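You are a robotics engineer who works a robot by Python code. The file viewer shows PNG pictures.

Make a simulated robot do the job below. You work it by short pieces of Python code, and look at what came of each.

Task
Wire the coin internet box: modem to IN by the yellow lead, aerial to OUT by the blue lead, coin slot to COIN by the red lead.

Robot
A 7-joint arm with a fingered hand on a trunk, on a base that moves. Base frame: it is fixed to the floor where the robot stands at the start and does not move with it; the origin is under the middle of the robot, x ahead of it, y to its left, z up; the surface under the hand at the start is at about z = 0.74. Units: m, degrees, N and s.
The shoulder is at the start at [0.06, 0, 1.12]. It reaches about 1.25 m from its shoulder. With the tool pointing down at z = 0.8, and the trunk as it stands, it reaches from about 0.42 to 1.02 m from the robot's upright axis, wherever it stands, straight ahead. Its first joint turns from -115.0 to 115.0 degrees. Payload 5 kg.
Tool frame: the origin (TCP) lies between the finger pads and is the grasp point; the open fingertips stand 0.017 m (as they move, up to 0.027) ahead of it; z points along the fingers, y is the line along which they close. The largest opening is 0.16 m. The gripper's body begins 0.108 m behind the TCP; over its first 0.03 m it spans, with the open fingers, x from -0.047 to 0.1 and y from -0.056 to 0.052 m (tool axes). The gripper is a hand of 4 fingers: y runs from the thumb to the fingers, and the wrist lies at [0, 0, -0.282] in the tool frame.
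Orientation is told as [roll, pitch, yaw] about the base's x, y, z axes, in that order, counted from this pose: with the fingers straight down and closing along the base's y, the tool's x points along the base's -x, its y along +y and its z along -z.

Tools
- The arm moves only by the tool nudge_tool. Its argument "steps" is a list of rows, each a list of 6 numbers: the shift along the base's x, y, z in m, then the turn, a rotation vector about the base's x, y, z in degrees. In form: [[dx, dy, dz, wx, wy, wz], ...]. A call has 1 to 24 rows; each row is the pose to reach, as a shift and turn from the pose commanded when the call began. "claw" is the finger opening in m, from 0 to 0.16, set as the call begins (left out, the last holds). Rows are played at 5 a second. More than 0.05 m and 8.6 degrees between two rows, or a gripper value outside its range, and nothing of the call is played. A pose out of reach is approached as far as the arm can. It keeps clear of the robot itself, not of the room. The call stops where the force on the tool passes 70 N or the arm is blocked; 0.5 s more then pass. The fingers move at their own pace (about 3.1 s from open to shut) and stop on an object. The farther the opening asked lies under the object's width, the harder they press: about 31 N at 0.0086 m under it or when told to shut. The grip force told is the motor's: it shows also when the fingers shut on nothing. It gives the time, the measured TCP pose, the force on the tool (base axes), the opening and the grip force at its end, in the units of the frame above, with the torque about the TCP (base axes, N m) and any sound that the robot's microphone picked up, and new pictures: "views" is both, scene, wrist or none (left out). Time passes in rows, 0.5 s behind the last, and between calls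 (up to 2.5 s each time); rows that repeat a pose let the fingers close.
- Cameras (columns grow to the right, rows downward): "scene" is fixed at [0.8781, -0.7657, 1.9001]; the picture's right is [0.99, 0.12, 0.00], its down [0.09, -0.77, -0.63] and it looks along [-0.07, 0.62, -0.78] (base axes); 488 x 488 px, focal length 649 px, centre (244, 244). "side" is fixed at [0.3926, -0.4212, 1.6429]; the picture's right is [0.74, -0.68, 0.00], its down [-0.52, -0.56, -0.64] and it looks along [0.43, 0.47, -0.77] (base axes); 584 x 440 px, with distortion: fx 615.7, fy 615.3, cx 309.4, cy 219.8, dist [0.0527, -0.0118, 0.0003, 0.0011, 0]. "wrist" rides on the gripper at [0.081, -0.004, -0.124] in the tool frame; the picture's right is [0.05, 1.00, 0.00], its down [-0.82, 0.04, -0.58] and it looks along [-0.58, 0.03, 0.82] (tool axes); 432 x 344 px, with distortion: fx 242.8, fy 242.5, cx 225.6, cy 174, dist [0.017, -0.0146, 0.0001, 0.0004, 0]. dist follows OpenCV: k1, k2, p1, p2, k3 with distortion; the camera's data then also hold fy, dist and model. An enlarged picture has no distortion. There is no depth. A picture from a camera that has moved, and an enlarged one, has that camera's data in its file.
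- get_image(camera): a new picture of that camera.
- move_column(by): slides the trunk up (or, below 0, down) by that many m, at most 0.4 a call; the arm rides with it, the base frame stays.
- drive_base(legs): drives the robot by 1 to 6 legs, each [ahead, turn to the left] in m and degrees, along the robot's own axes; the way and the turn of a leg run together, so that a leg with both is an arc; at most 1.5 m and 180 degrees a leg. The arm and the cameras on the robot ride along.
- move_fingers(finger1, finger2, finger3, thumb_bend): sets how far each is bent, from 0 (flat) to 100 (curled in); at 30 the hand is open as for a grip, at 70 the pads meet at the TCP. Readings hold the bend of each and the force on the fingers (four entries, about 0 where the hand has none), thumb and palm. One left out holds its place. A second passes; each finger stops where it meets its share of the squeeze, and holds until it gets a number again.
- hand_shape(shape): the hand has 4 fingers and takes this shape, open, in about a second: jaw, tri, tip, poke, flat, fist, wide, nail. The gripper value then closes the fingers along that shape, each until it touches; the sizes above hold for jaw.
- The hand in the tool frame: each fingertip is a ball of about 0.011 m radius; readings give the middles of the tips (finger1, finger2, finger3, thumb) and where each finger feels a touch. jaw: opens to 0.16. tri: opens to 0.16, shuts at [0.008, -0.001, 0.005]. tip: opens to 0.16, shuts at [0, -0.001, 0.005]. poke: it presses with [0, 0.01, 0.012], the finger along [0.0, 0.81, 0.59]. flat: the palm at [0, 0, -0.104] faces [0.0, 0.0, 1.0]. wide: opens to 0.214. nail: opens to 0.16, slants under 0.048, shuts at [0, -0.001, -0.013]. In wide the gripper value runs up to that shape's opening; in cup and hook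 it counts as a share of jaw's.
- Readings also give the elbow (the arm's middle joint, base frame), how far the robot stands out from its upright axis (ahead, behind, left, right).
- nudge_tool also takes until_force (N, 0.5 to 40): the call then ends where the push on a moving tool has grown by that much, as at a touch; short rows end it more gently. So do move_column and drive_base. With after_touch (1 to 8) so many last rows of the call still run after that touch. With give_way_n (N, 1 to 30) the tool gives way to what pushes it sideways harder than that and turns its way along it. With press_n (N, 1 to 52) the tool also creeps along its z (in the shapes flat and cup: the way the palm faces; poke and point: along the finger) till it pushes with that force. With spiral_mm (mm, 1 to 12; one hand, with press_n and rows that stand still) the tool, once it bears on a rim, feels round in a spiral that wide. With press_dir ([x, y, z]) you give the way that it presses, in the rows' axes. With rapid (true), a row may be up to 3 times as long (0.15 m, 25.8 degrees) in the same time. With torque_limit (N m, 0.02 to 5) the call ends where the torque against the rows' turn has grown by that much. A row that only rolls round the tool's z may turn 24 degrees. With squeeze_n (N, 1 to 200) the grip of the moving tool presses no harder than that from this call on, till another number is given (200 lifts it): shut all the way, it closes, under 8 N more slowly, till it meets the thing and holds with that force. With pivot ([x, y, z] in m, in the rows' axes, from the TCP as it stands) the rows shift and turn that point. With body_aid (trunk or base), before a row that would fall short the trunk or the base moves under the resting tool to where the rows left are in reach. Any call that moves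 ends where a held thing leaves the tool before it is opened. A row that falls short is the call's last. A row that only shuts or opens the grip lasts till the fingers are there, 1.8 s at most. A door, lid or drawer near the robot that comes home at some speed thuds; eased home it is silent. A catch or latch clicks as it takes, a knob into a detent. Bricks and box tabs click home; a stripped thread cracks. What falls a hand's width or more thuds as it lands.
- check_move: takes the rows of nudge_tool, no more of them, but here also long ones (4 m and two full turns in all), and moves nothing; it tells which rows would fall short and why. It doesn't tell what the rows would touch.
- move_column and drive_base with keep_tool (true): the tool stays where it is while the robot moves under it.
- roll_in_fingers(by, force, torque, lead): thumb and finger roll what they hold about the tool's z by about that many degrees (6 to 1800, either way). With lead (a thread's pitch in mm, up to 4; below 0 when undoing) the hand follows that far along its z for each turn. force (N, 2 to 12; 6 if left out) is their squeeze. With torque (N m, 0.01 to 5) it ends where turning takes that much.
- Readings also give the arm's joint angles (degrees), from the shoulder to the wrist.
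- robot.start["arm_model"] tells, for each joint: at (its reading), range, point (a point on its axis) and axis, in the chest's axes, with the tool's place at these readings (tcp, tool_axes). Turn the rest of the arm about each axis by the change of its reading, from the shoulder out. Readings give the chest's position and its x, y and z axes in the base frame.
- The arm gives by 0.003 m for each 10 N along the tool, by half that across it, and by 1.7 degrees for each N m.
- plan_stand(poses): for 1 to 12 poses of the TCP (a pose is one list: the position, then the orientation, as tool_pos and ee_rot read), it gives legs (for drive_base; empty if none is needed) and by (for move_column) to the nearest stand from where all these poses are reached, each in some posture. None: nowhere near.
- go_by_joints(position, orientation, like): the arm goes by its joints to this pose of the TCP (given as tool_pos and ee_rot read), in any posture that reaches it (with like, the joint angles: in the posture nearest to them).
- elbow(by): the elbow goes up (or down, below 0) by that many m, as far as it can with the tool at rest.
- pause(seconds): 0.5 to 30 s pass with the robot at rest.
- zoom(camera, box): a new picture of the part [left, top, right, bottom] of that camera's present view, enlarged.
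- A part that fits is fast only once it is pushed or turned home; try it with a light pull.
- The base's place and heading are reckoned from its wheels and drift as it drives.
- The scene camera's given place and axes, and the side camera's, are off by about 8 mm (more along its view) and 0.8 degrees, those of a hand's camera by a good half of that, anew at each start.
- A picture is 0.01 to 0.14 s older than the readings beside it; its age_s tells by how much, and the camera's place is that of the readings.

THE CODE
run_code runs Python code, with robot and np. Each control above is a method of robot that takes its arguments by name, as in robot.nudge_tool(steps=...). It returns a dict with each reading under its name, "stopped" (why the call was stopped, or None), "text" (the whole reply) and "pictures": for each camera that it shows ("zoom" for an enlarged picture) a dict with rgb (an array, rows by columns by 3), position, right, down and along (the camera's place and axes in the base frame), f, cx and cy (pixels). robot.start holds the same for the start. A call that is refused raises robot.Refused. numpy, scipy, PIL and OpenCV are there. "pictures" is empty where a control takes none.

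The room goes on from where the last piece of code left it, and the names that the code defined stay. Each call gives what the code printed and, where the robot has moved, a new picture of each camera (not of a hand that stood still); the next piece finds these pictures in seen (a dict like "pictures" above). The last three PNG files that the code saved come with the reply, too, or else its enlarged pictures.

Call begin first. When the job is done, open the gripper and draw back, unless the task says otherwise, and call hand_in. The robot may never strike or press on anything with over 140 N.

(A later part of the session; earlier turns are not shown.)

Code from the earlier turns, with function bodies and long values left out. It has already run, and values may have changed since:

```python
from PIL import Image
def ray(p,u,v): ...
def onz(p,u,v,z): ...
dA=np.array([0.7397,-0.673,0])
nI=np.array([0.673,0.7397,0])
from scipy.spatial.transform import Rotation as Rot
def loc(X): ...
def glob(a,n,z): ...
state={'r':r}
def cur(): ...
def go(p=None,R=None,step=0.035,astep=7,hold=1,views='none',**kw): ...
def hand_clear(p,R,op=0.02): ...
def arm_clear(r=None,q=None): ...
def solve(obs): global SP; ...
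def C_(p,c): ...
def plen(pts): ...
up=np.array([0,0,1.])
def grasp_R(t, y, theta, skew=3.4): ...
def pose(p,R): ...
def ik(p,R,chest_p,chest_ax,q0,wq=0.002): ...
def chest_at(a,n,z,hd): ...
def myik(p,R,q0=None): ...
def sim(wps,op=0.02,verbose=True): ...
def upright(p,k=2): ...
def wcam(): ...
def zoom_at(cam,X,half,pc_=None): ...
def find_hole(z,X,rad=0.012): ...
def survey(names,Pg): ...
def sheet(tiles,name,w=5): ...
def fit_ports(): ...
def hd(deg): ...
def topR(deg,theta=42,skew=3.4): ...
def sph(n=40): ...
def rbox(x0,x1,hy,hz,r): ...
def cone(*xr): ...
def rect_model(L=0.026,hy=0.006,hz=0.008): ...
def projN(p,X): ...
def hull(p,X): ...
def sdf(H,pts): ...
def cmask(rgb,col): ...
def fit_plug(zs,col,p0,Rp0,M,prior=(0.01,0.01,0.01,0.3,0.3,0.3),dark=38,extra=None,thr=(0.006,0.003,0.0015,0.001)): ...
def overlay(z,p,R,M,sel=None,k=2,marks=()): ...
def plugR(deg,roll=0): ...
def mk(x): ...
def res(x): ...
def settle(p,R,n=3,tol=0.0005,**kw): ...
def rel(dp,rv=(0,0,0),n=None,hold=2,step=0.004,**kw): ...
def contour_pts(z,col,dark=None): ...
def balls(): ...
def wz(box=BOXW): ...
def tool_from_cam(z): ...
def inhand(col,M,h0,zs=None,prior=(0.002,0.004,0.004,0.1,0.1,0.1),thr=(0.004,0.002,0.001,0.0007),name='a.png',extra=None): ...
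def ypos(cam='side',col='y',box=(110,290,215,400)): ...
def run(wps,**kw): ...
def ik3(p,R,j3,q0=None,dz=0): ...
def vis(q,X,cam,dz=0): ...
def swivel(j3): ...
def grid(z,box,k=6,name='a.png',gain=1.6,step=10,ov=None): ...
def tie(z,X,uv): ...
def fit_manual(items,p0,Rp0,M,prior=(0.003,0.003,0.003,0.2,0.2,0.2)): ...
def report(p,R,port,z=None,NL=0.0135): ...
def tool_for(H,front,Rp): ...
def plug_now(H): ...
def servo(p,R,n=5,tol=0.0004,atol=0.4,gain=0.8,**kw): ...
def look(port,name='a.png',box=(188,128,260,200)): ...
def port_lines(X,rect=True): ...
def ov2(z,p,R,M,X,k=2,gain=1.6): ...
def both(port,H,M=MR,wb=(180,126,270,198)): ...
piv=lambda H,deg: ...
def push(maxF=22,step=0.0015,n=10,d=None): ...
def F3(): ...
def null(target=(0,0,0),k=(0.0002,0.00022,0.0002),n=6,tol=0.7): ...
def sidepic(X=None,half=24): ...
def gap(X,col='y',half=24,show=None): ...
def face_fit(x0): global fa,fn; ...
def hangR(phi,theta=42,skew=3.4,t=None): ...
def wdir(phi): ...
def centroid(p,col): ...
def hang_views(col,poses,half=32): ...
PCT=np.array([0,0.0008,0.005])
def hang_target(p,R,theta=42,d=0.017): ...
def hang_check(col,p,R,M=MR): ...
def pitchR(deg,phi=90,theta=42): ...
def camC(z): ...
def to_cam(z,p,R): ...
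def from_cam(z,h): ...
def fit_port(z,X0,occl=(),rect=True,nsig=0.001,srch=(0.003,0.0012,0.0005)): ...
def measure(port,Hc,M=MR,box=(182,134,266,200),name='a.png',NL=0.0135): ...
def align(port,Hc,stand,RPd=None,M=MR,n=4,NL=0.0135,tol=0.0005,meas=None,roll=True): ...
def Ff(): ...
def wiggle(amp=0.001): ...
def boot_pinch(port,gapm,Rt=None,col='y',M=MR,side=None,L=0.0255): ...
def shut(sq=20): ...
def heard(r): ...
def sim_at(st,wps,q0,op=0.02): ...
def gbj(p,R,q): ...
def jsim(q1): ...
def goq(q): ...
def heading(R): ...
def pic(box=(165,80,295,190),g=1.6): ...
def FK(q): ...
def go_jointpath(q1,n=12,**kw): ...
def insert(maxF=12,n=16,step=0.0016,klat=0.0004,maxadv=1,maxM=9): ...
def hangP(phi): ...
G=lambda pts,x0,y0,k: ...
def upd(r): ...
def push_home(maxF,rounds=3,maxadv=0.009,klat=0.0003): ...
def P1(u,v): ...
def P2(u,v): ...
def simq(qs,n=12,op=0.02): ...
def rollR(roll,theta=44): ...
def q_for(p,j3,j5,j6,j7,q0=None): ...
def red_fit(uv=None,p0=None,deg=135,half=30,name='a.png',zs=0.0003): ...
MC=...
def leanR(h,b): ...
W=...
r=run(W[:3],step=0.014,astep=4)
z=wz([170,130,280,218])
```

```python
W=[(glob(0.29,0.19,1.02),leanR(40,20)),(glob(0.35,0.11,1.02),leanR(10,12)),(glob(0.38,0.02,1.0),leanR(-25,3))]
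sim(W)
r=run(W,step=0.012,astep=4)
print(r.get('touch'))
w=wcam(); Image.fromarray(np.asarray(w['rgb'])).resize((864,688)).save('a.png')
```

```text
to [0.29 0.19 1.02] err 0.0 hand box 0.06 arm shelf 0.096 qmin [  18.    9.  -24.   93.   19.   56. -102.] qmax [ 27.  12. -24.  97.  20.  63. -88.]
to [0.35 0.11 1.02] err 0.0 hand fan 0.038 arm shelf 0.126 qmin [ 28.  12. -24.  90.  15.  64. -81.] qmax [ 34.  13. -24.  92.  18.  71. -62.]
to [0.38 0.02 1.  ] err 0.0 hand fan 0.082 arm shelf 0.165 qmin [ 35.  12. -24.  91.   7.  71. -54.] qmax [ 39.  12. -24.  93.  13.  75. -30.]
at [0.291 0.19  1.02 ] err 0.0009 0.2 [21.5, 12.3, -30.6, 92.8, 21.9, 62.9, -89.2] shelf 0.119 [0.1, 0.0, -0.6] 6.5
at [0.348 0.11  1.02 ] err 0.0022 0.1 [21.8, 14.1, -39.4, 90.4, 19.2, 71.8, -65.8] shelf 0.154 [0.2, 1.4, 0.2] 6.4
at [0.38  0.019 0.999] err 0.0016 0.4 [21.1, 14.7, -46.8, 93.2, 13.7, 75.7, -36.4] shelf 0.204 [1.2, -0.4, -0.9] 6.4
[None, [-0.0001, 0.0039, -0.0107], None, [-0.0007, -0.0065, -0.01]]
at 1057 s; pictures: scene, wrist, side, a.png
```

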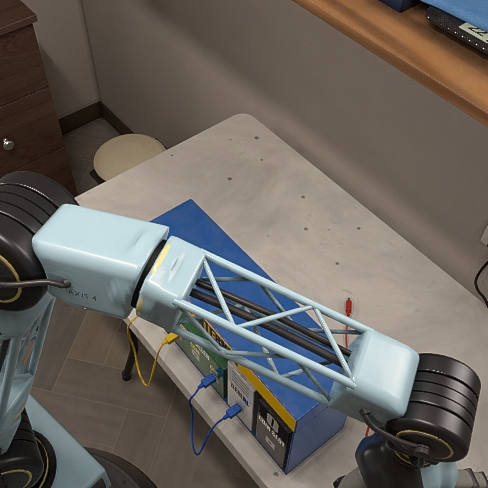

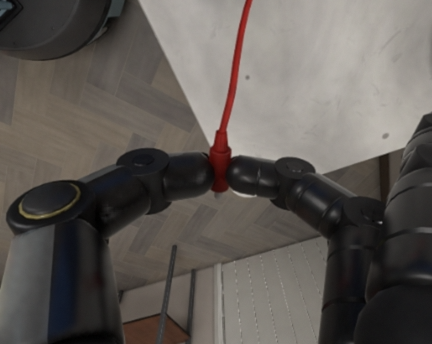

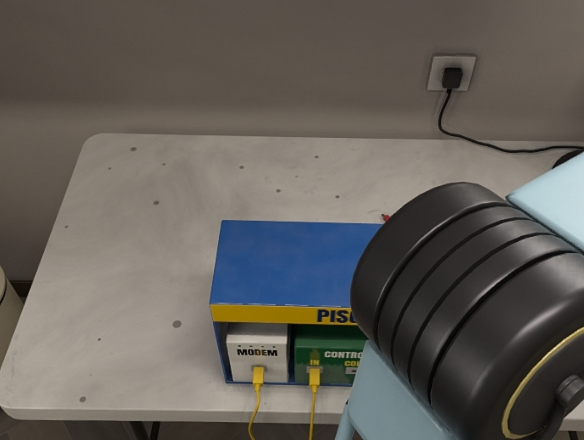

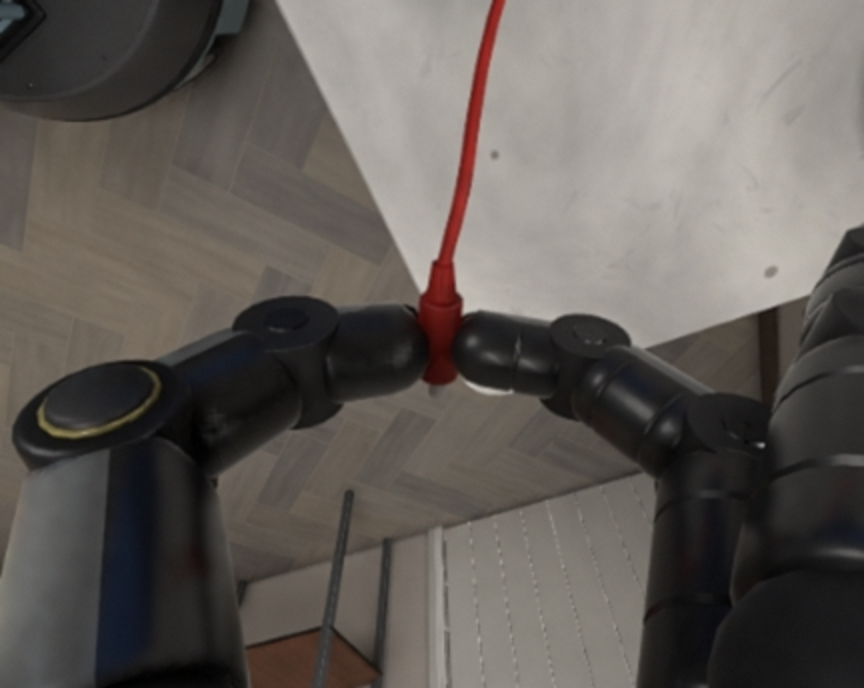

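```python
W=[(glob(0.38,-0.02,0.92),leanR(-70,3))]
sim(W); r=run(W,step=0.012,astep=4)
r=upd(robot.drive_base(legs=[[-0.3,0]],keep_tool=True)); print(r['stopped'],r['robot x, y, heading'],loc(r['tool_pos']),r['joint angles'],arm_clear(),r['finger forces'])
w=wcam(); Image.fromarray(np.asarray(w['rgb'])).resize((864,688)).save('a.png')
```

```text
to [ 0.38 -0.02  0.92] err 0.0 hand box 0.091 arm box 0.203 qmin [ 21.  14. -47.  95.  14.  65. -28.] qmax [ 22.  14. -47. 104.  14.  74.   5.]
at [ 0.38  -0.019  0.92 ] err 0.0011 0.6 [15.2, 16.6, -56.3, 103.8, 17.4, 66.1, 2.0] box 0.201 [0.9, 0.0, -0.1] 6.2
None [0.2411, -0.7157, 56.8] [ 0.3826 -0.0137  0.92  ] [15.1, 38.8, -46.8, 71.7, 29.8, 78.8, 19.1] {'box': 0.197, 'table': 0.397, 'wall': 0.582, 'shelf': 0.263, 'fan': 0.262, 'sidecam': 0.327} [0.0, 6.4, 0.1, 0.0, 6.1, 0.0]
at 1067 s; pictures: scene, wrist, side, a.png
```

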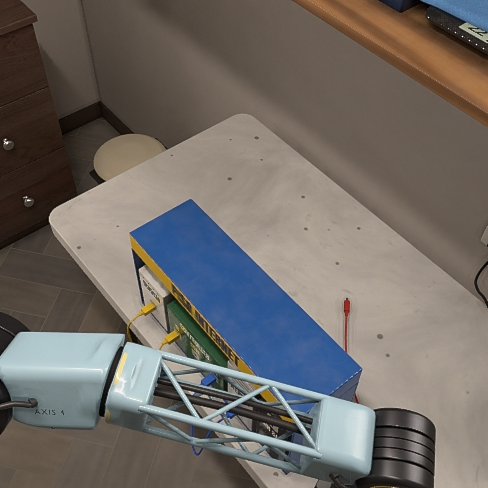

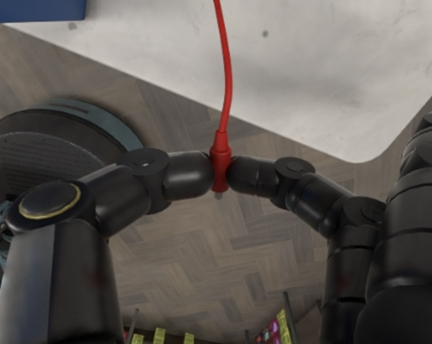

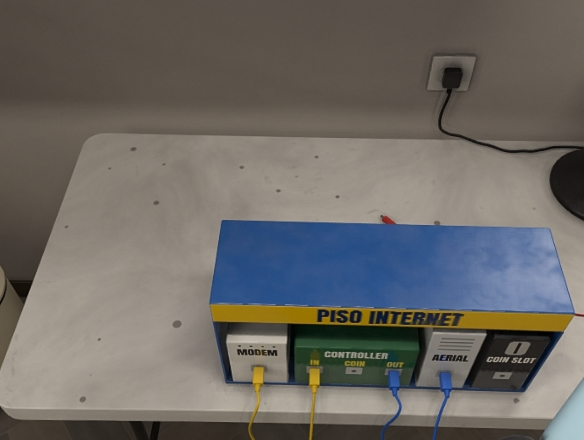

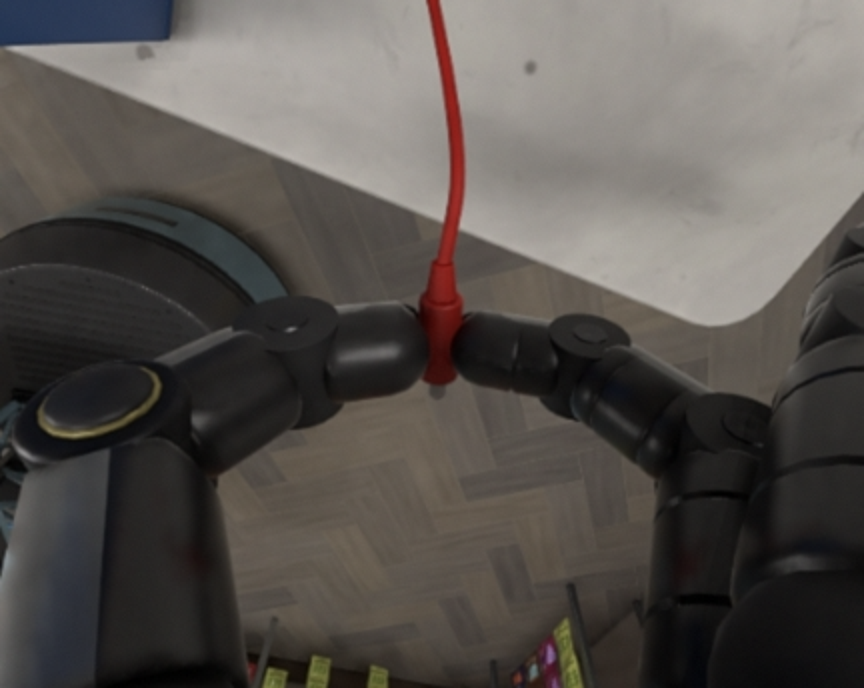

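```python
w=C_(wcam(),'wrist')
for uv in[(20,30),(120,69),(300,145)]: print(loc(onz(w,*uv,0.737)))
print('box corner',loc(onz(w,85,19.5,0.745)))
for j3 in(-10,-30,-45):
  for nm,p,R in(('nail release',glob(0.35,-0.06,0.62),hangR(-10,0,0)),('pick',glob(0.35,-0.055,0.63),hangR(0,42))):
    q,e=ik3(p,R,j3,[40,60,j3,110,-50,-40,100]); print(j3,nm,np.round(q),round(e,3),min(hand_clear(p,R).values()),arm_clear(q=q))
```

```text
[ 0.157  -0.0386  0.737 ]
[ 0.2636 -0.0374  0.737 ]
[ 0.5139 -0.0417  0.737 ]
box corner [ 0.2245 -0.0005  0.745 ]
-10 nail release [ 45.  60. -10. 124. -31. -98.  95.] 0.0 0.049 {'box': 0.24, 'table': 0.217, 'wall': 0.854, 'shelf': 0.562, 'fan': 0.541, 'sidecam': 0.56}
-10 pick [ 43.  38. -10. 122. -56. -38. 115.] 0.0 0.008 {'box': 0.214, 'table': 0.168, 'wall': 0.819, 'shelf': 0.588, 'fan': 0.499, 'sidecam': 0.384}
-30 nail release [  25.   67.  -30.  124.  -18. -106.  114.] 0.0 0.049 {'box': 0.156, 'table': 0.182, 'wall': 0.772, 'shelf': 0.514, 'fan': 0.491, 'sidecam': 0.569}
-30 pick [ 26.  42. -30. 122. -57. -49. 124.] 0.0 0.008 {'box': 0.212, 'table': 0.168, 'wall': 0.819, 'shelf': 0.537, 'fan': 0.499, 'sidecam': 0.373}
-45 nail release [  11.   77.  -45.  124.   -4. -110.  132.] 0.0 0.049 {'box': 0.105, 'table': 0.143, 'wall': 0.728, 'shelf': 0.532, 'fan': 0.5, 'sidecam': 0.628}
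-45 pick [ 14.  49. -45. 122. -57. -58. 132.] 0.0 0.008 {'box': 0.199, 'table': 0.168, 'wall': 0.819, 'shelf': 0.5, 'fan': 0.499, 'sidecam': 0.398}
at 1067 s; pictures: none, as the robot has not moved
```

```python
r=upd(robot.elbow(by=0.06)); print(r['joint angles'],r['elbow'],arm_clear())
j3=r['joint angles'][2]; print(r['joint angles'])
QS=[];q=None
for p,j in[(glob(0.37,-0.10,0.85),(j3,0,45,55)),(glob(0.36,-0.135,0.77),(j3,-20,15,85)),(glob(0.355,-0.135,0.70),(j3,-30,-25,105)),(glob(0.35,-0.11,0.63),(j3,-30,-65,108))]:
    q,e=q_for(p,*j,q0=q); QS.append(q); t,R=FK(q); print(np.round(q),round(e,4),'plug dir',np.round(-R[:,0]@np.c_[dA,nI,up],2),'y',np.round(R[:,1]@np.c_[dA,nI,up],2))
simq(QS,n=12,op=0.01)
```

```text
[22.7, 35.1, -32.1, 71.7, 20.1, 76.2, 25.0] [0.5466, -0.5079, 1.2578] {'box': 0.2, 'table': 0.396, 'wall': 0.582, 'shelf': 0.263, 'fan': 0.262, 'sidecam': 0.319}
[22.7, 35.1, -32.1, 71.7, 20.1, 76.2, 25.0]
[ 14.  23. -32. 102.   0.  45.  55.] 0.0 plug dir [ 0.04 -1.   -0.07] y [0.95 0.01 0.3 ]
[ 11.  21. -32. 121. -20.  15.  85.] 0.0 plug dir [-0.04 -0.95 -0.3 ] y [ 0.89 -0.17  0.42]
[ 17.  27. -32. 133. -30. -25. 105.] 0.0 plug dir [-0.1  -0.75 -0.65] y [ 0.91 -0.33  0.24]
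[ 23.  46. -32. 134. -30. -65. 108.] 0.0 plug dir [-0.04 -0.51 -0.86] y [ 0.96 -0.26  0.11]
q-> [ 14.  23. -32. 102.   0.  45.  55.] [ 0.37 -0.1   0.85] hand box 0.067 arm box 0.128 step 0.01 2.7
q-> [ 11.  21. -32. 121. -20.  15.  85.] [ 0.36  -0.135  0.77 ] hand box 0.068 arm box 0.116 step 0.009 1.8
q-> [ 17.  27. -32. 133. -30. -25. 105.] [ 0.355 -0.135  0.7  ] hand table 0.069 arm box 0.145 step 0.008 2.3
q-> [ 23.  46. -32. 134. -30. -65. 108.] [ 0.35 -0.11  0.63] hand table 0.056 arm table 0.22 step 0.008 1.7
at 1068 s; pictures: scene, wrist, side
```

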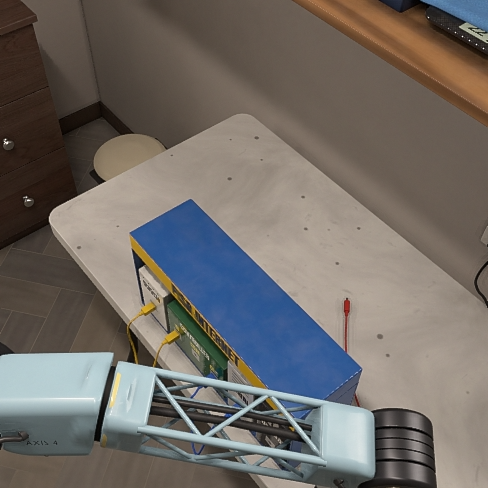

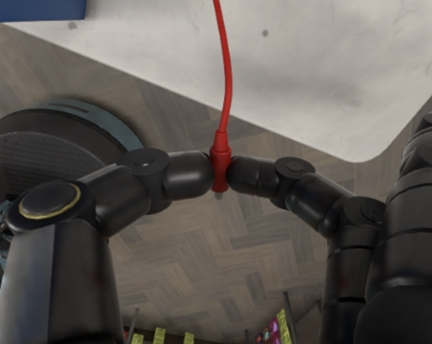

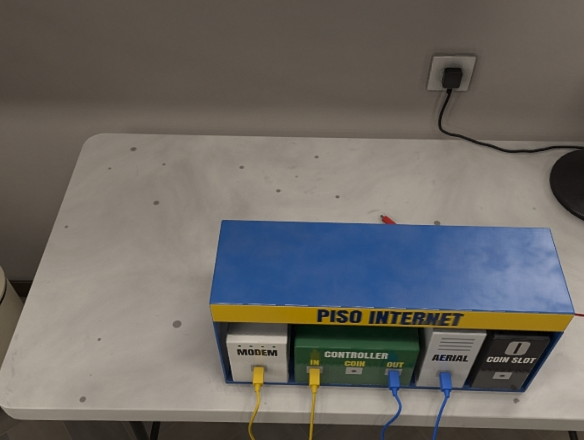

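```python
for q in QS[:3]:
    r=go_jointpath(q,n=14); print(arm_clear())
    if r['stopped'] or np.abs(np.array(r['joint angles'])-q)[4:].max()>30: print('dev'); break
w=wcam(); Image.fromarray(np.asarray(w['rgb'])).resize((864,688)).save('a.png')
```

```text
end [ 0.37 -0.1   0.85] {'box': 0.067, 'table': 0.102, 'wall': 0.617, 'shelf': 0.403, 'fan': 0.297, 'sidecam': 0.609}
None [4.8, 25.8, -44.6, 101.5, 9.0, 45.5, 47.7] [ 0.3698 -0.1006  0.8508] [0.1, 6.2, 0.0, 0.0, 6.2, 0.0]
{'box': 0.127, 'table': 0.32, 'wall': 0.677, 'shelf': 0.388, 'fan': 0.36, 'sidecam': 0.249}
end [ 0.36   -0.135   0.7699] {'box': 0.077, 'table': 0.076, 'wall': 0.68, 'shelf': 0.531, 'fan': 0.361, 'sidecam': 0.645}
None [-2.1, 24.7, -48.4, 121.3, 9.5, 14.0, 57.9] [ 0.359  -0.1354  0.7714] [0.0, 6.0, 0.0, 0.0, 5.9, 0.0]
{'box': 0.141, 'table': 0.25, 'wall': 0.76, 'shelf': 0.517, 'fan': 0.45, 'sidecam': 0.24}
end [ 0.355 -0.135  0.7  ] {'box': 0.137, 'table': 0.069, 'wall': 0.734, 'shelf': 0.62, 'fan': 0.417, 'sidecam': 0.731}
None [23.8, 25.4, -24.8, 133.4, -25.2, -23.6, 98.6] [ 0.3533 -0.1362  0.7007] [0.0, 6.1, 0.1, 0.0, 5.9, 0.0]
{'box': 0.229, 'table': 0.235, 'wall': 0.852, 'shelf': 0.607, 'fan': 0.538, 'sidecam': 0.269}
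at 1079 s; pictures: scene, wrist, side, a.png
```

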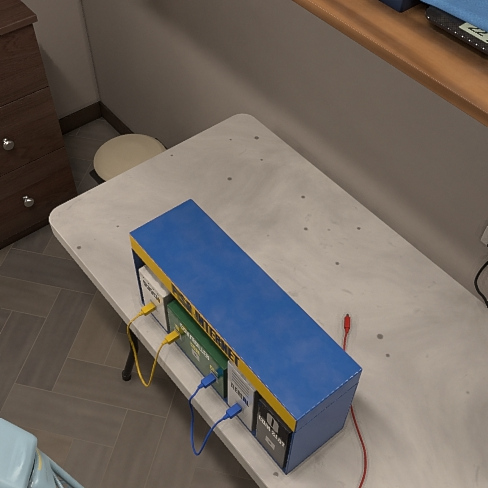

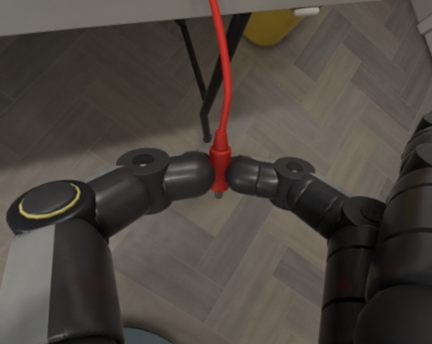

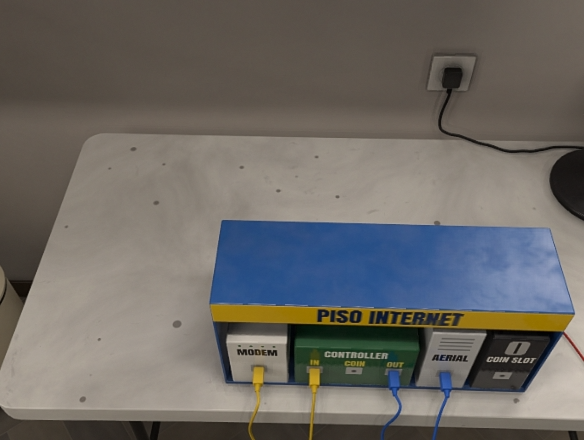

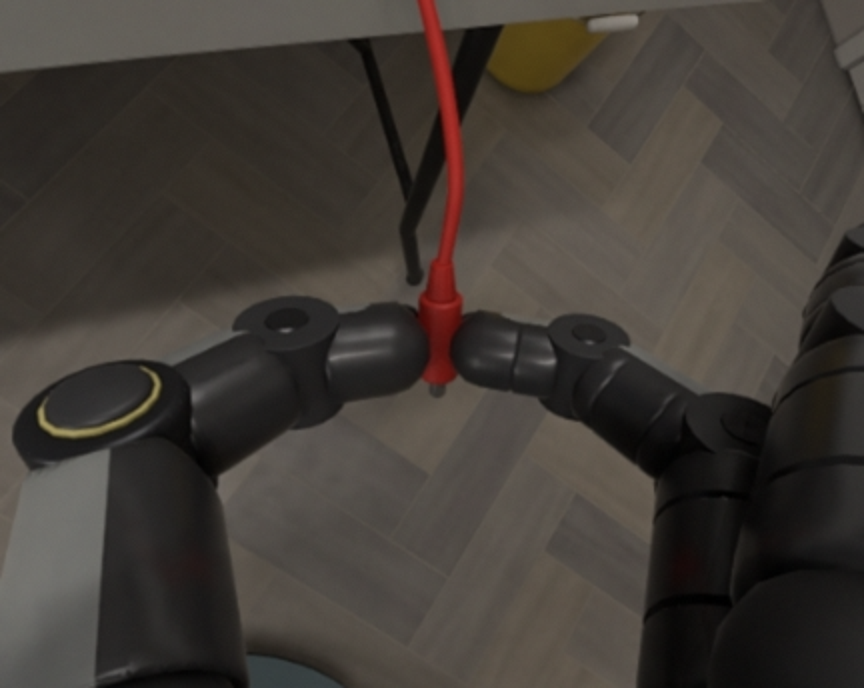

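```python
w=C_(wcam(),'wrist'); print('foot',loc(onz(w,207,140,0.0)))
o,d=ray(w,242,14); print([np.round(loc(o+d*(z_-o[2])/d[2]),2) for z_ in(0.65,0.55,0.45,0.3)])
W=[(glob(0.34,-0.11,0.645),hangR(-8,28,0)),(glob(0.33,-0.065,0.612),hangR(-5,12,0))]
sim(W,op=0.03); r=run(W,step=0.008,astep=3)
w=wcam(); Image.fromarray(np.asarray(w['rgb'])).resize((864,688)).save('a.png')
```

```text
foot [0.5335 0.0166 0.    ]
[array([ 0.43, -0.01,  0.65]), array([0.49, 0.07, 0.55]), array([0.55, 0.14, 0.45]), array([0.64, 0.25, 0.3 ])]
to [ 0.34  -0.11   0.645] err 0.0 hand table 0.058 arm table 0.24 qmin [ 28.  30. -25. 133. -43. -67. 105.] qmax [ 34.  42. -25. 135. -34. -38. 109.]
to [ 0.33  -0.065  0.612] err 0.0 hand table 0.044 arm box 0.214 qmin [ 32.  50. -25. 127. -38. -91. 106.] qmax [ 33.  58. -25. 131. -34. -79. 107.]
at [ 0.34  -0.108  0.644] err 0.0019 0.4 [25.9, 45.8, -34.2, 132.3, -43.1, -71.0, 115.0] table 0.247 [0.0, -0.1, 0.8] 6.4
at [ 0.331 -0.067  0.612] err 0.0016 0.4 [26.7, 60.2, -30.3, 126.8, -30.8, -94.1, 111.0] box 0.194 [-0.4, 0.9, 0.4] 6.5
at 1084 s; pictures: scene, wrist, side, a.png
```

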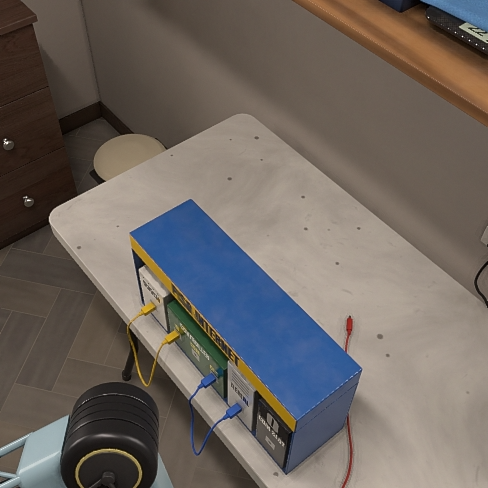

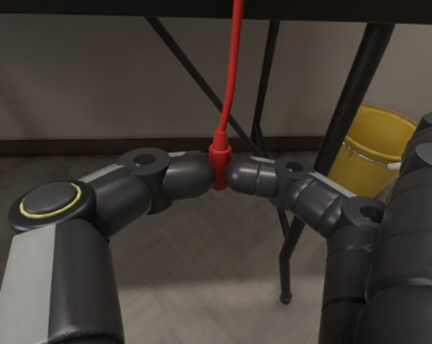

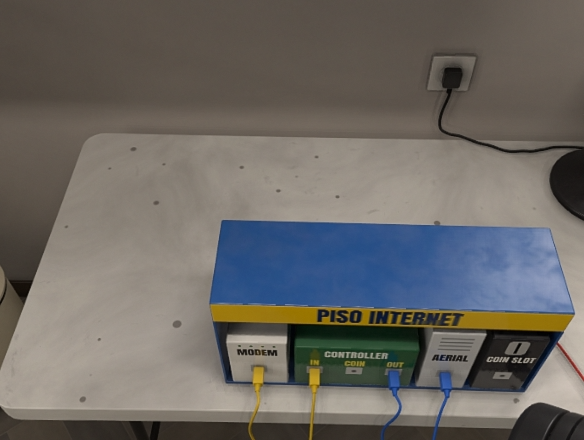

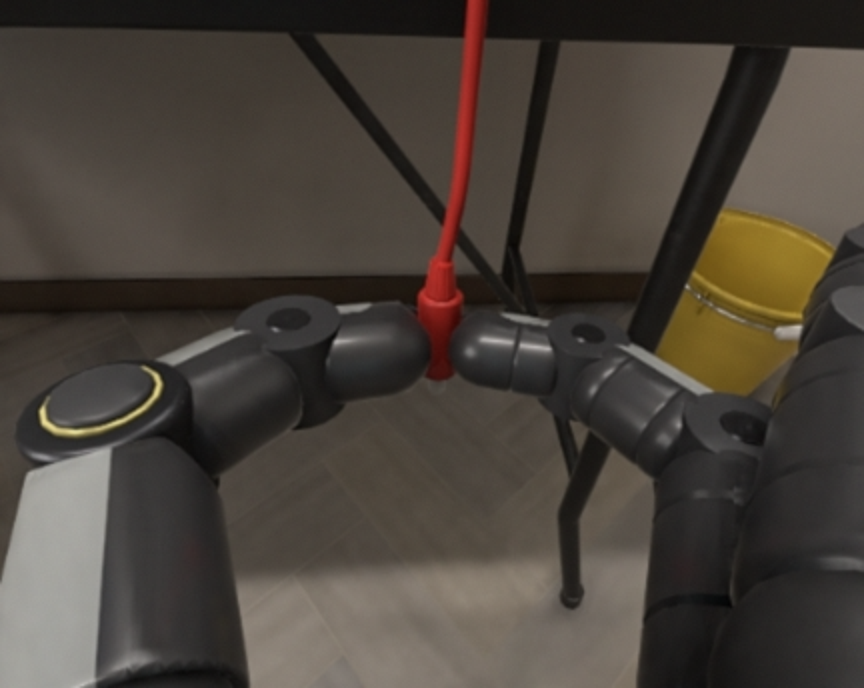

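```python
r=rel([0,0,0],n=1,hold=6,claw=0.02)
z=wz([150,100,300,220]); Image.fromarray(z['rgb']).save('a.png')
r=upd(robot.pause(seconds=2))
z=wz([150,100,300,220]); Image.fromarray(z['rgb']).save('b.png')
```

```text
rel -> [ 0.3306 -0.0667  0.6118] F(a,n,z) [-0.04 -0.04  0.  ] M [0.0, 0.0, -0.03] w 0.0198 0.1 ff [0.0, 0.0, 0.1, 0.1, 0.0, 0.0] None
at 1089 s; pictures: scene, wrist, side, a.png, b.png
```

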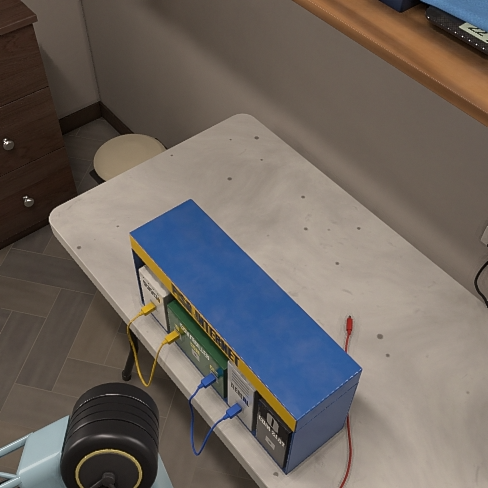

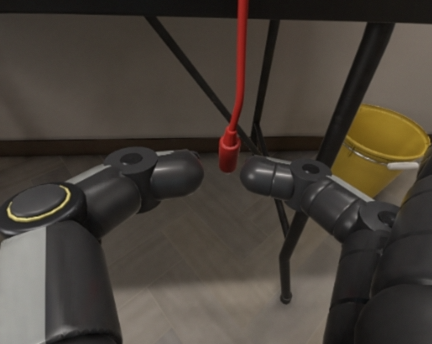

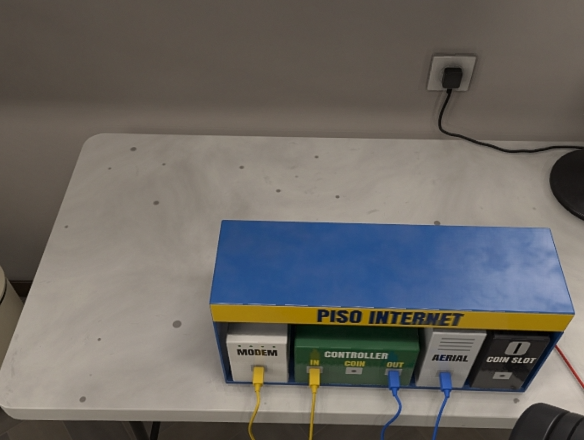

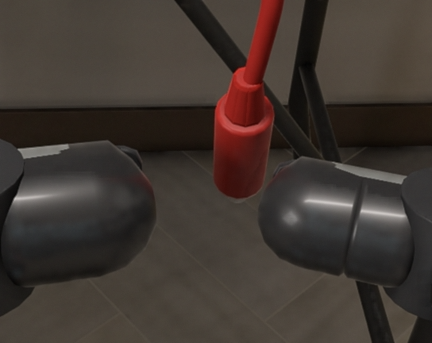

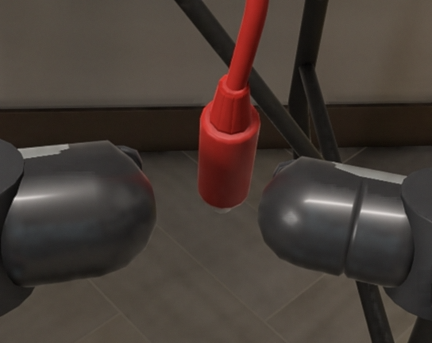

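```python
r=rel(-nI*0.06,step=0.008,hold=1,claw=0.03)
r=upd(robot.hand_shape(shape='tip')); r=rel([0,0,0],n=1,hold=9,claw=0.034)
r=upd(robot.pause(seconds=6))
HP=glob(0.335,-0.052,0.615)
poses=[(HP-wdir(-25)*0.06,hangR(-25,20)),(HP-wdir(15)*0.06,hangR(15,20))]
sim(poses,op=0.034)
zs,Xh=hang_views('r',poses)
print(arm_clear(),state['r']['joint angles'])
p,R,sel=fit_plug(zs,'r',Xh-up*0.014,hangP(0),MC,prior=(0.01,0.01,0.01,0.001,0.3,0.3))
print(loc(p),np.round(R[:,0]@np.c_[dA,nI,up],3))
Image.fromarray(np.hstack([overlay(z,p,R,MC,s,k=1) for z,s in zip(zs,sel)])).save('a.png')
```

```text
rel -> [ 0.3308 -0.1253  0.6116] F(a,n,z) [-0.4   0.59 -0.1 ] M [0.01, 0.02, 0.01] w 0.0275 0.1 ff [0.0, 0.0, 0.0, 0.1, 0.0, 0.1] None 
rel -> [ 0.3308 -0.1252  0.6116] F(a,n,z) [-0.19  0.   -0.04] M [0.03, -0.01, 0.01] w 0.0342 0.0 ff [0.0, 0.0, 0.0, 0.0, 0.1, 0.0] None 
to [ 0.31  -0.106  0.615] err 0.0 hand table 0.073 arm box 0.182 qmin [  8.  56. -35. 135. -23. -96. 115.] qmax [ 21.  61. -35. 139.  -3. -78. 119.]
to [ 0.351 -0.11   0.615] err 0.0 hand table 0.043 arm box 0.199 qmin [ 14.  56. -35. 121. -59. -92. 110.] qmax [ 34.  58. -35. 137. -15. -83. 116.]
[ 0.3358 -0.058   0.6162] [0.0006, 0.0006]
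{'box': 0.188, 'table': 0.23, 'wall': 0.793, 'shelf': 0.513, 'fan': 0.507, 'sidecam': 0.535} [26.9, 63.1, -44.3, 121.1, -54.4, -99.0, 114.6]
pts [295, 298] rms mm [0.12, 0.14]
[ 0.3366 -0.0548  0.5989] [ 0.011  0.211 -0.978]
at 1109 s; pictures: scene, wrist, side, a.png
```

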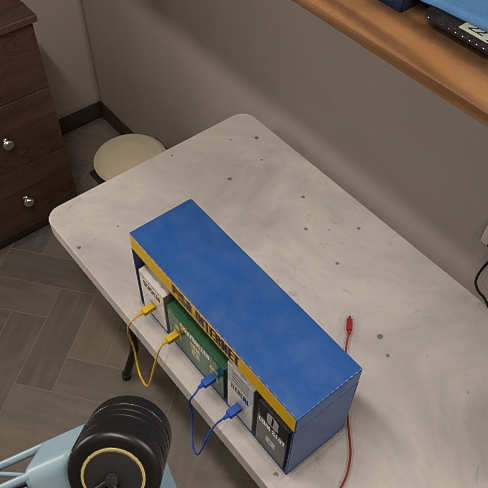

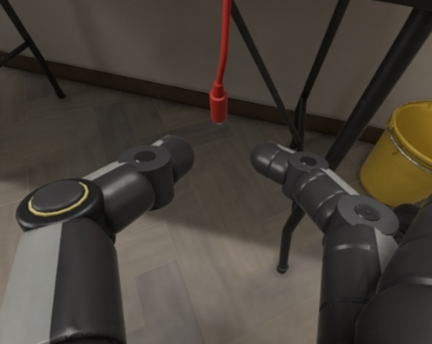

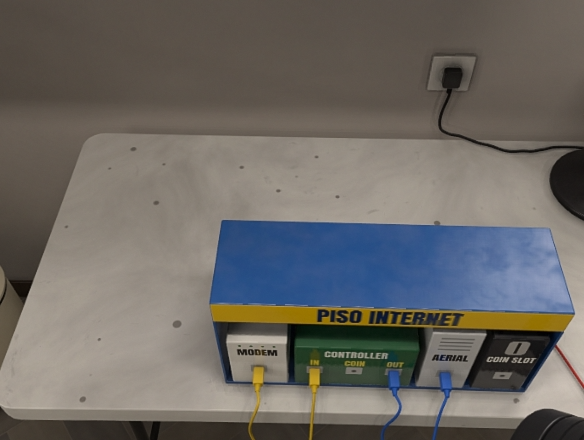

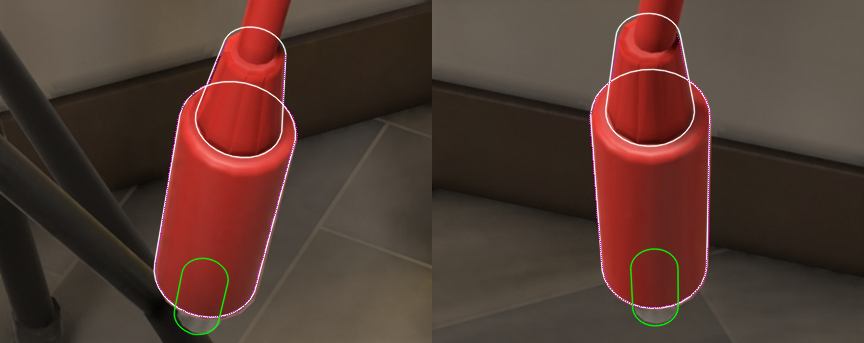

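```python
t=R[:,0]; y=np.cross(t,wdir(0)); y/=np.linalg.norm(y); R=np.c_[t,y,np.cross(t,y)]
pt,Rt=hang_target(p,R,theta=52,d=0.019)
w=np.cross(R[:,1],R[:,0]); print(loc(pt),w@nI)
W=[(pt-nI*0.05,Rt),(pt-nI*0.02,Rt),(pt,Rt)]
sim(W,op=0.034)
def hang_checkC(p,R,box=(170,110,280,198),prior=(0.002,0.005,0.005,0.001,0.05,0.05)):
    z=wz(list(box)); p2,R2,sel=fit_plug([z],'r',p,R,MC,prior=prior,thr=(0.004,0.002,0.001))
    tp,tR=tool_from_cam(z); pc_=R2.T@(tp+tR@PCT-p2); print('pinch in plug',np.round(pc_*1000,1),'tool y in plug',np.round(R2.T@tR[:,1],3),'theta',round(np.degrees(np.arctan2(tR[:,2]@R2[:,0],-tR[:,0]@R2[:,0])),1))
    Image.fromarray(overlay(z,p2,R2,MC,sel[0],marks=[tp+tR@PCT])).save('a.png'); return p2,R2,pc_
r=go(W[0][0],Rt,step=0.012,astep=4); r=go(W[1][0],Rt,step=0.005,hold=3,until_force=3)
p2,R2,pc_=hang_checkC(p,R)
print(loc(p2),state['r']['joint angles'],arm_clear())
```

```text
[ 0.3352 -0.0626  0.6206] 0.9776161817712198
to [ 0.335 -0.113  0.621] err 0.0 hand table 0.049 arm box 0.21 qmin [ 17.  48. -44. 125. -54. -88. 117.] qmax [ 24.  58. -44. 129. -53. -65. 123.]
to [ 0.335 -0.083  0.621] err 0.0 hand table 0.032 arm table 0.196 qmin [ 15.  49. -44. 126. -52. -63. 125.] qmax [ 15.  49. -44. 126. -52. -63. 125.]
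to [ 0.335 -0.063  0.621] err 0.0 hand table 0.019 arm table 0.176 qmin [ 14.  50. -44. 124. -52. -61. 127.] qmax [ 14.  50. -44. 124. -52. -61. 127.]
pts [106] rms mm [0.29]
pinch in plug [-23.9   0.5  18. ] tool y in plug [-0.048  0.998  0.035] theta 52.1
[ 0.3368 -0.0542  0.5988] [9.3, 54.0, -51.7, 126.6, -50.9, -68.0, 130.1] {'box': 0.2, 'table': 0.195, 'wall': 0.8, 'shelf': 0.486, 'fan': 0.527, 'sidecam': 0.431}
at 1113 s; pictures: scene, wrist, side, a.png
```

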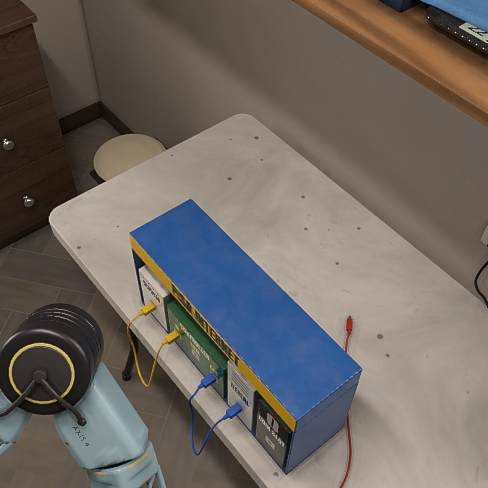

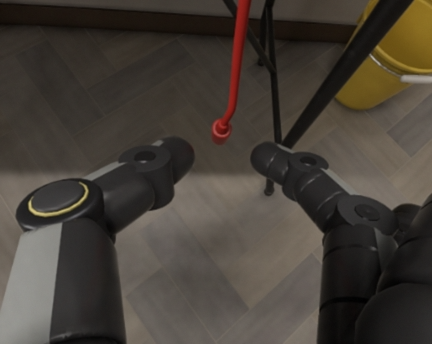

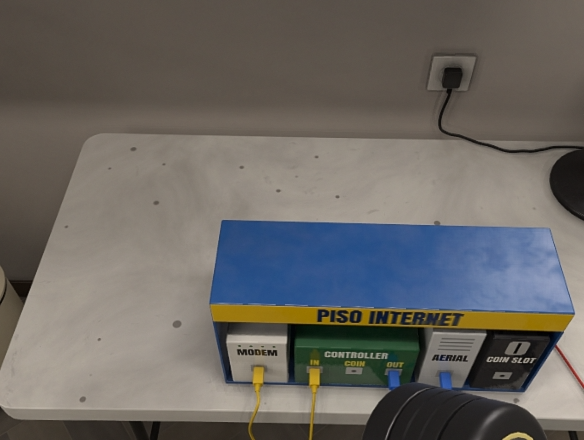

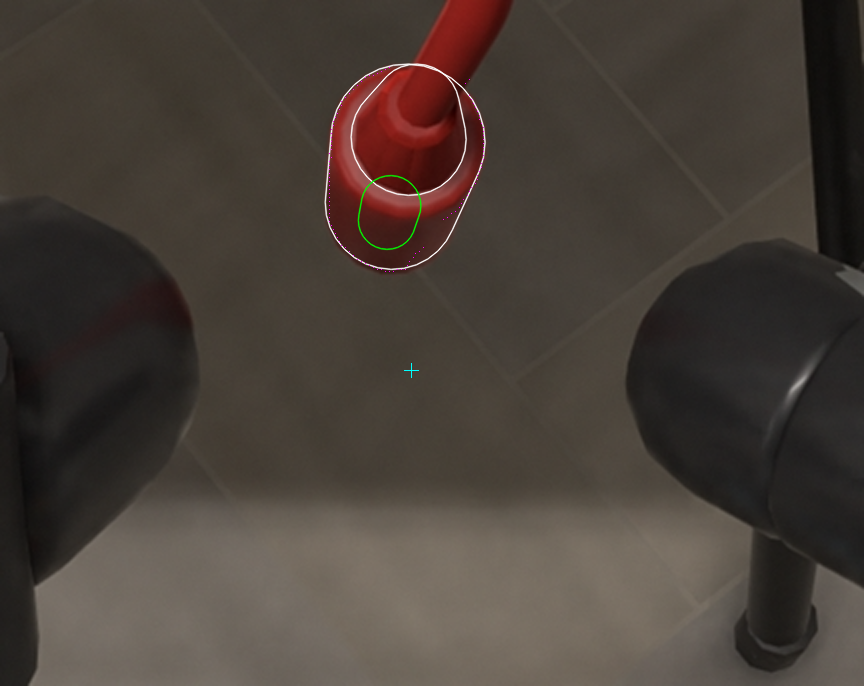

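```python
d=R2@(np.array([-0.019,0,0])-pc_); rel(d,hold=4,step=0.003,until_force=3)
rel([0,0,0],n=1,hold=5,claw=0.02)
p2,R2,pc_=hang_checkC(p2,R2); print(loc(p2))
```

```text
rel -> [ 0.3342 -0.0636  0.6194] F(a,n,z) [-0.07 -0.31  0.41] M [0.01, -0.03, 0.0] w 0.0342 0.1 ff [0.1, 0.0, 0.0, 0.0, 0.1, 0.0] None 
rel -> [ 0.3342 -0.0636  0.6194] F(a,n,z) [ 0.06  0.15 -0.13] M [0.01, -0.02, 0.0] w 0.02 0.1 ff [0.1, 0.1, 0.0, 0.0, 0.1, 0.0] None 
pts [115] rms mm [0.23]
pinch in plug [-18.5  -0.2   0.9] tool y in plug [-0.049  0.998  0.035] theta 52.4
[ 0.3377 -0.0529  0.5992]
at 1118 s; pictures: scene, wrist, side, a.png
```

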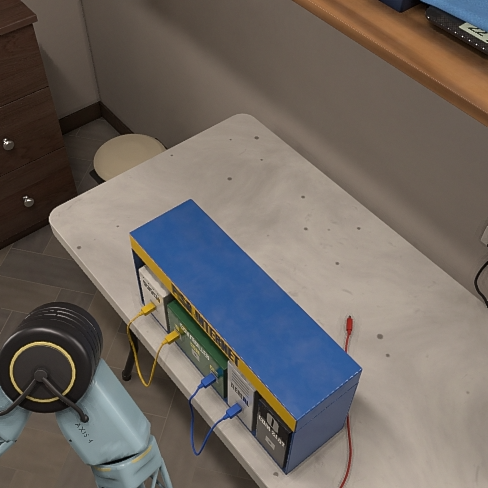

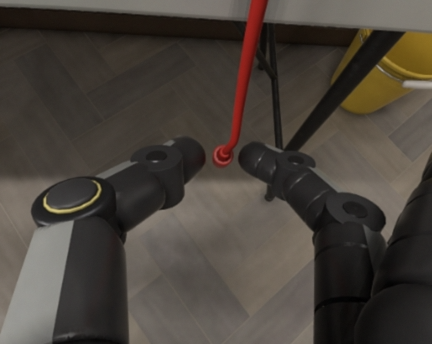

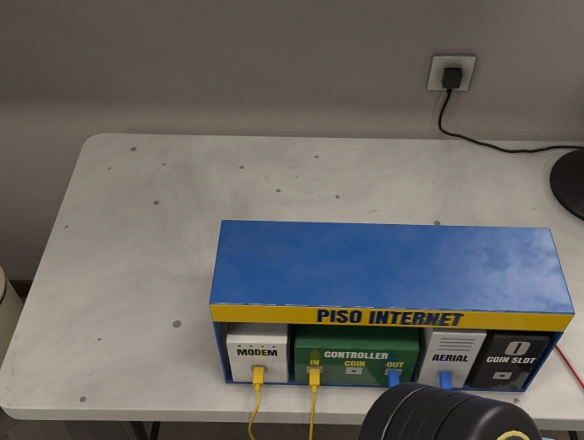

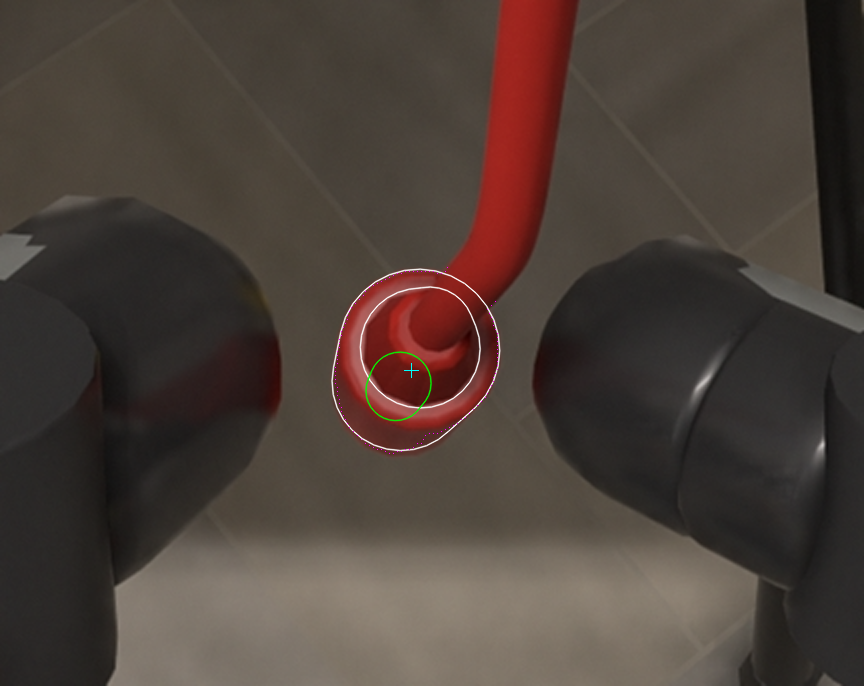

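```python
rel(-R2[:,2]*0.0007,n=1,hold=3)
r=rel([0,0,0],n=1,hold=9,claw=0.0,squeeze_n=5); print(r.get('touch'))
z=wz([188,128,260,190]); Image.fromarray(z['rgb']).save('a.png')
```

```text
rel -> [ 0.3347 -0.0625  0.6198] F(a,n,z) [-0.11 -0.21  0.06] M [-0.01, -0.03, -0.05] w 0.02 0.0 ff [0.0, 0.0, 0.0, 0.0, 0.0, 0.0] None 
rel -> [ 0.3347 -0.0625  0.6198] F(a,n,z) [-0.07 -0.01 -0.02] M [0.0, 0.01, 0.0] w 0.0093 5.1 ff [0.0, 4.1, 0.0, 0.0, 4.2, 0.0] None 
[None, [-0.0004, 0.0058, 0.0051], None, [0.0002, -0.0058, 0.0046]]
at 1122 s; pictures: scene, wrist, side, a.png
```

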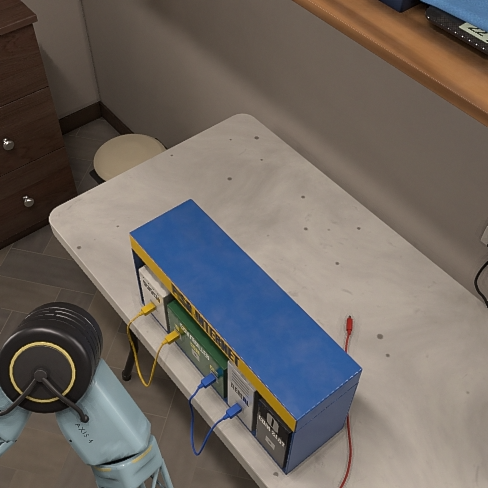

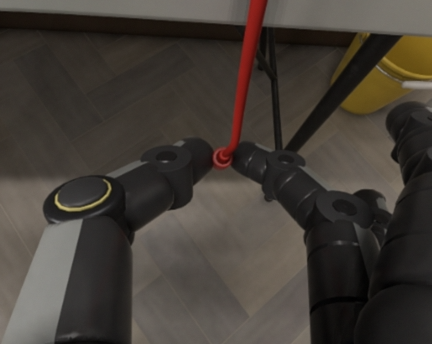

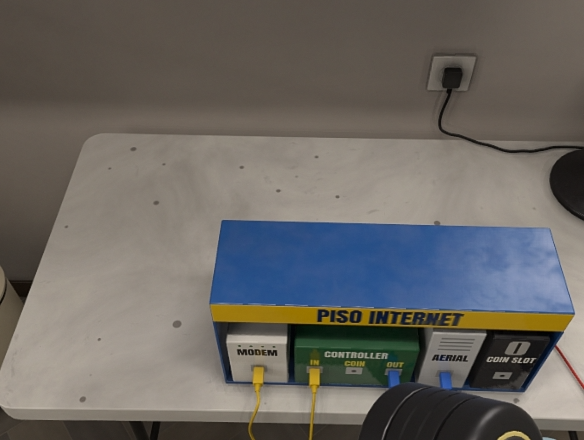

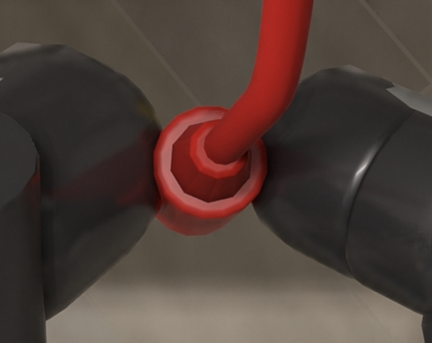

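```python
r=rel([0,0,0],n=1,hold=6,claw=0.0,squeeze_n=20); print(r.get('touch'))
for i in range(2): r=upd(robot.move_fingers(finger1=0,finger3=0))
print(r['bend'],r['finger forces'],r.get('touch'))
z=wz([188,128,260,190]); Image.fromarray(z['rgb']).save('a.png')
def Rside(h,theta=52): return grasp_R(hd(h),up,theta,3.4)
_,Rc=cur()
from scipy.spatial.transform import Slerp
def mixR(Ra,Rb,s): return Slerp([0,1],Rot.from_matrix([Ra,Rb]))(s).as_matrix()
W=[(glob(0.335,-0.11,0.635),Rc),(glob(0.35,-0.14,0.71),mixR(Rc,Rside(25),0.55)),(glob(0.38,-0.13,0.82),Rside(25)),(glob(0.39,-0.04,1.0),Rside(55)),(glob(0.38,0.07,1.2),Rside(70)),(glob(0.36,0.09,1.33),Rside(75))]
sim(W,op=0.01)
```

```text
rel -> [ 0.3347 -0.0625  0.6198] F(a,n,z) [ 0.06  0.12 -0.16] M [0.02, -0.03, 0.02] w 0.0087 19.6 ff [0.1, 17.4, 0.0, 0.0, 17.4, 0.0] None 
[None, [0.0002, 0.0065, 0.005], None, [0.0001, -0.0059, 0.0041]]
[1.0, 69.0, 0.0, 68.0] [0.0, 17.3, 0.1, 0.1, 17.2, 0.0] [None, [-0.0001, 0.0062, 0.0049], None, [-0.0005, -0.0062, 0.0044]]
to [ 0.335 -0.11   0.635] err 0.0 hand table 0.032 arm table 0.201 qmin [ 10.  50. -51. 127. -53. -68. 127.] qmax [ 12.  52. -51. 130. -52. -67. 129.]
to [ 0.35 -0.14  0.71] err 0.0 hand table 0.055 arm table 0.237 qmin [  5.  47. -51. 133. -46. -78.  70.] qmax [ 10.  49. -51. 142. -18. -66. 115.]
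to [ 0.38 -0.13  0.82] err 0.0 hand table 0.076 arm box 0.247 qmin [  5.  49. -51. 141. -15. -96.  36.] qmax [  8.  49. -51. 143.  -7. -81.  63.]
to [ 0.39 -0.04  1.  ] err 0.0 hand table 0.101 arm box 0.273 qmin [ 11.  32. -51. 118. -50. -95.  34.] qmax [ 20.  44. -51. 138. -16. -89.  46.]
to [0.38 0.07 1.2 ] err 0.0 hand box 0.148 arm box 0.278 qmin [ 19.  29. -51.  88. -60. -87.  49.] qmax [ 21.  31. -51. 114. -53. -85.  72.]
to [0.36 0.09 1.33] err 0.0 hand shelf 0.155 arm sidecam 0.289 qmin [ 21.  30. -51.  71. -63. -85.  76.] qmax [ 24.  31. -51.  84. -61. -85.  88.]
at 1125 s; pictures: scene, wrist, side, a.png
```

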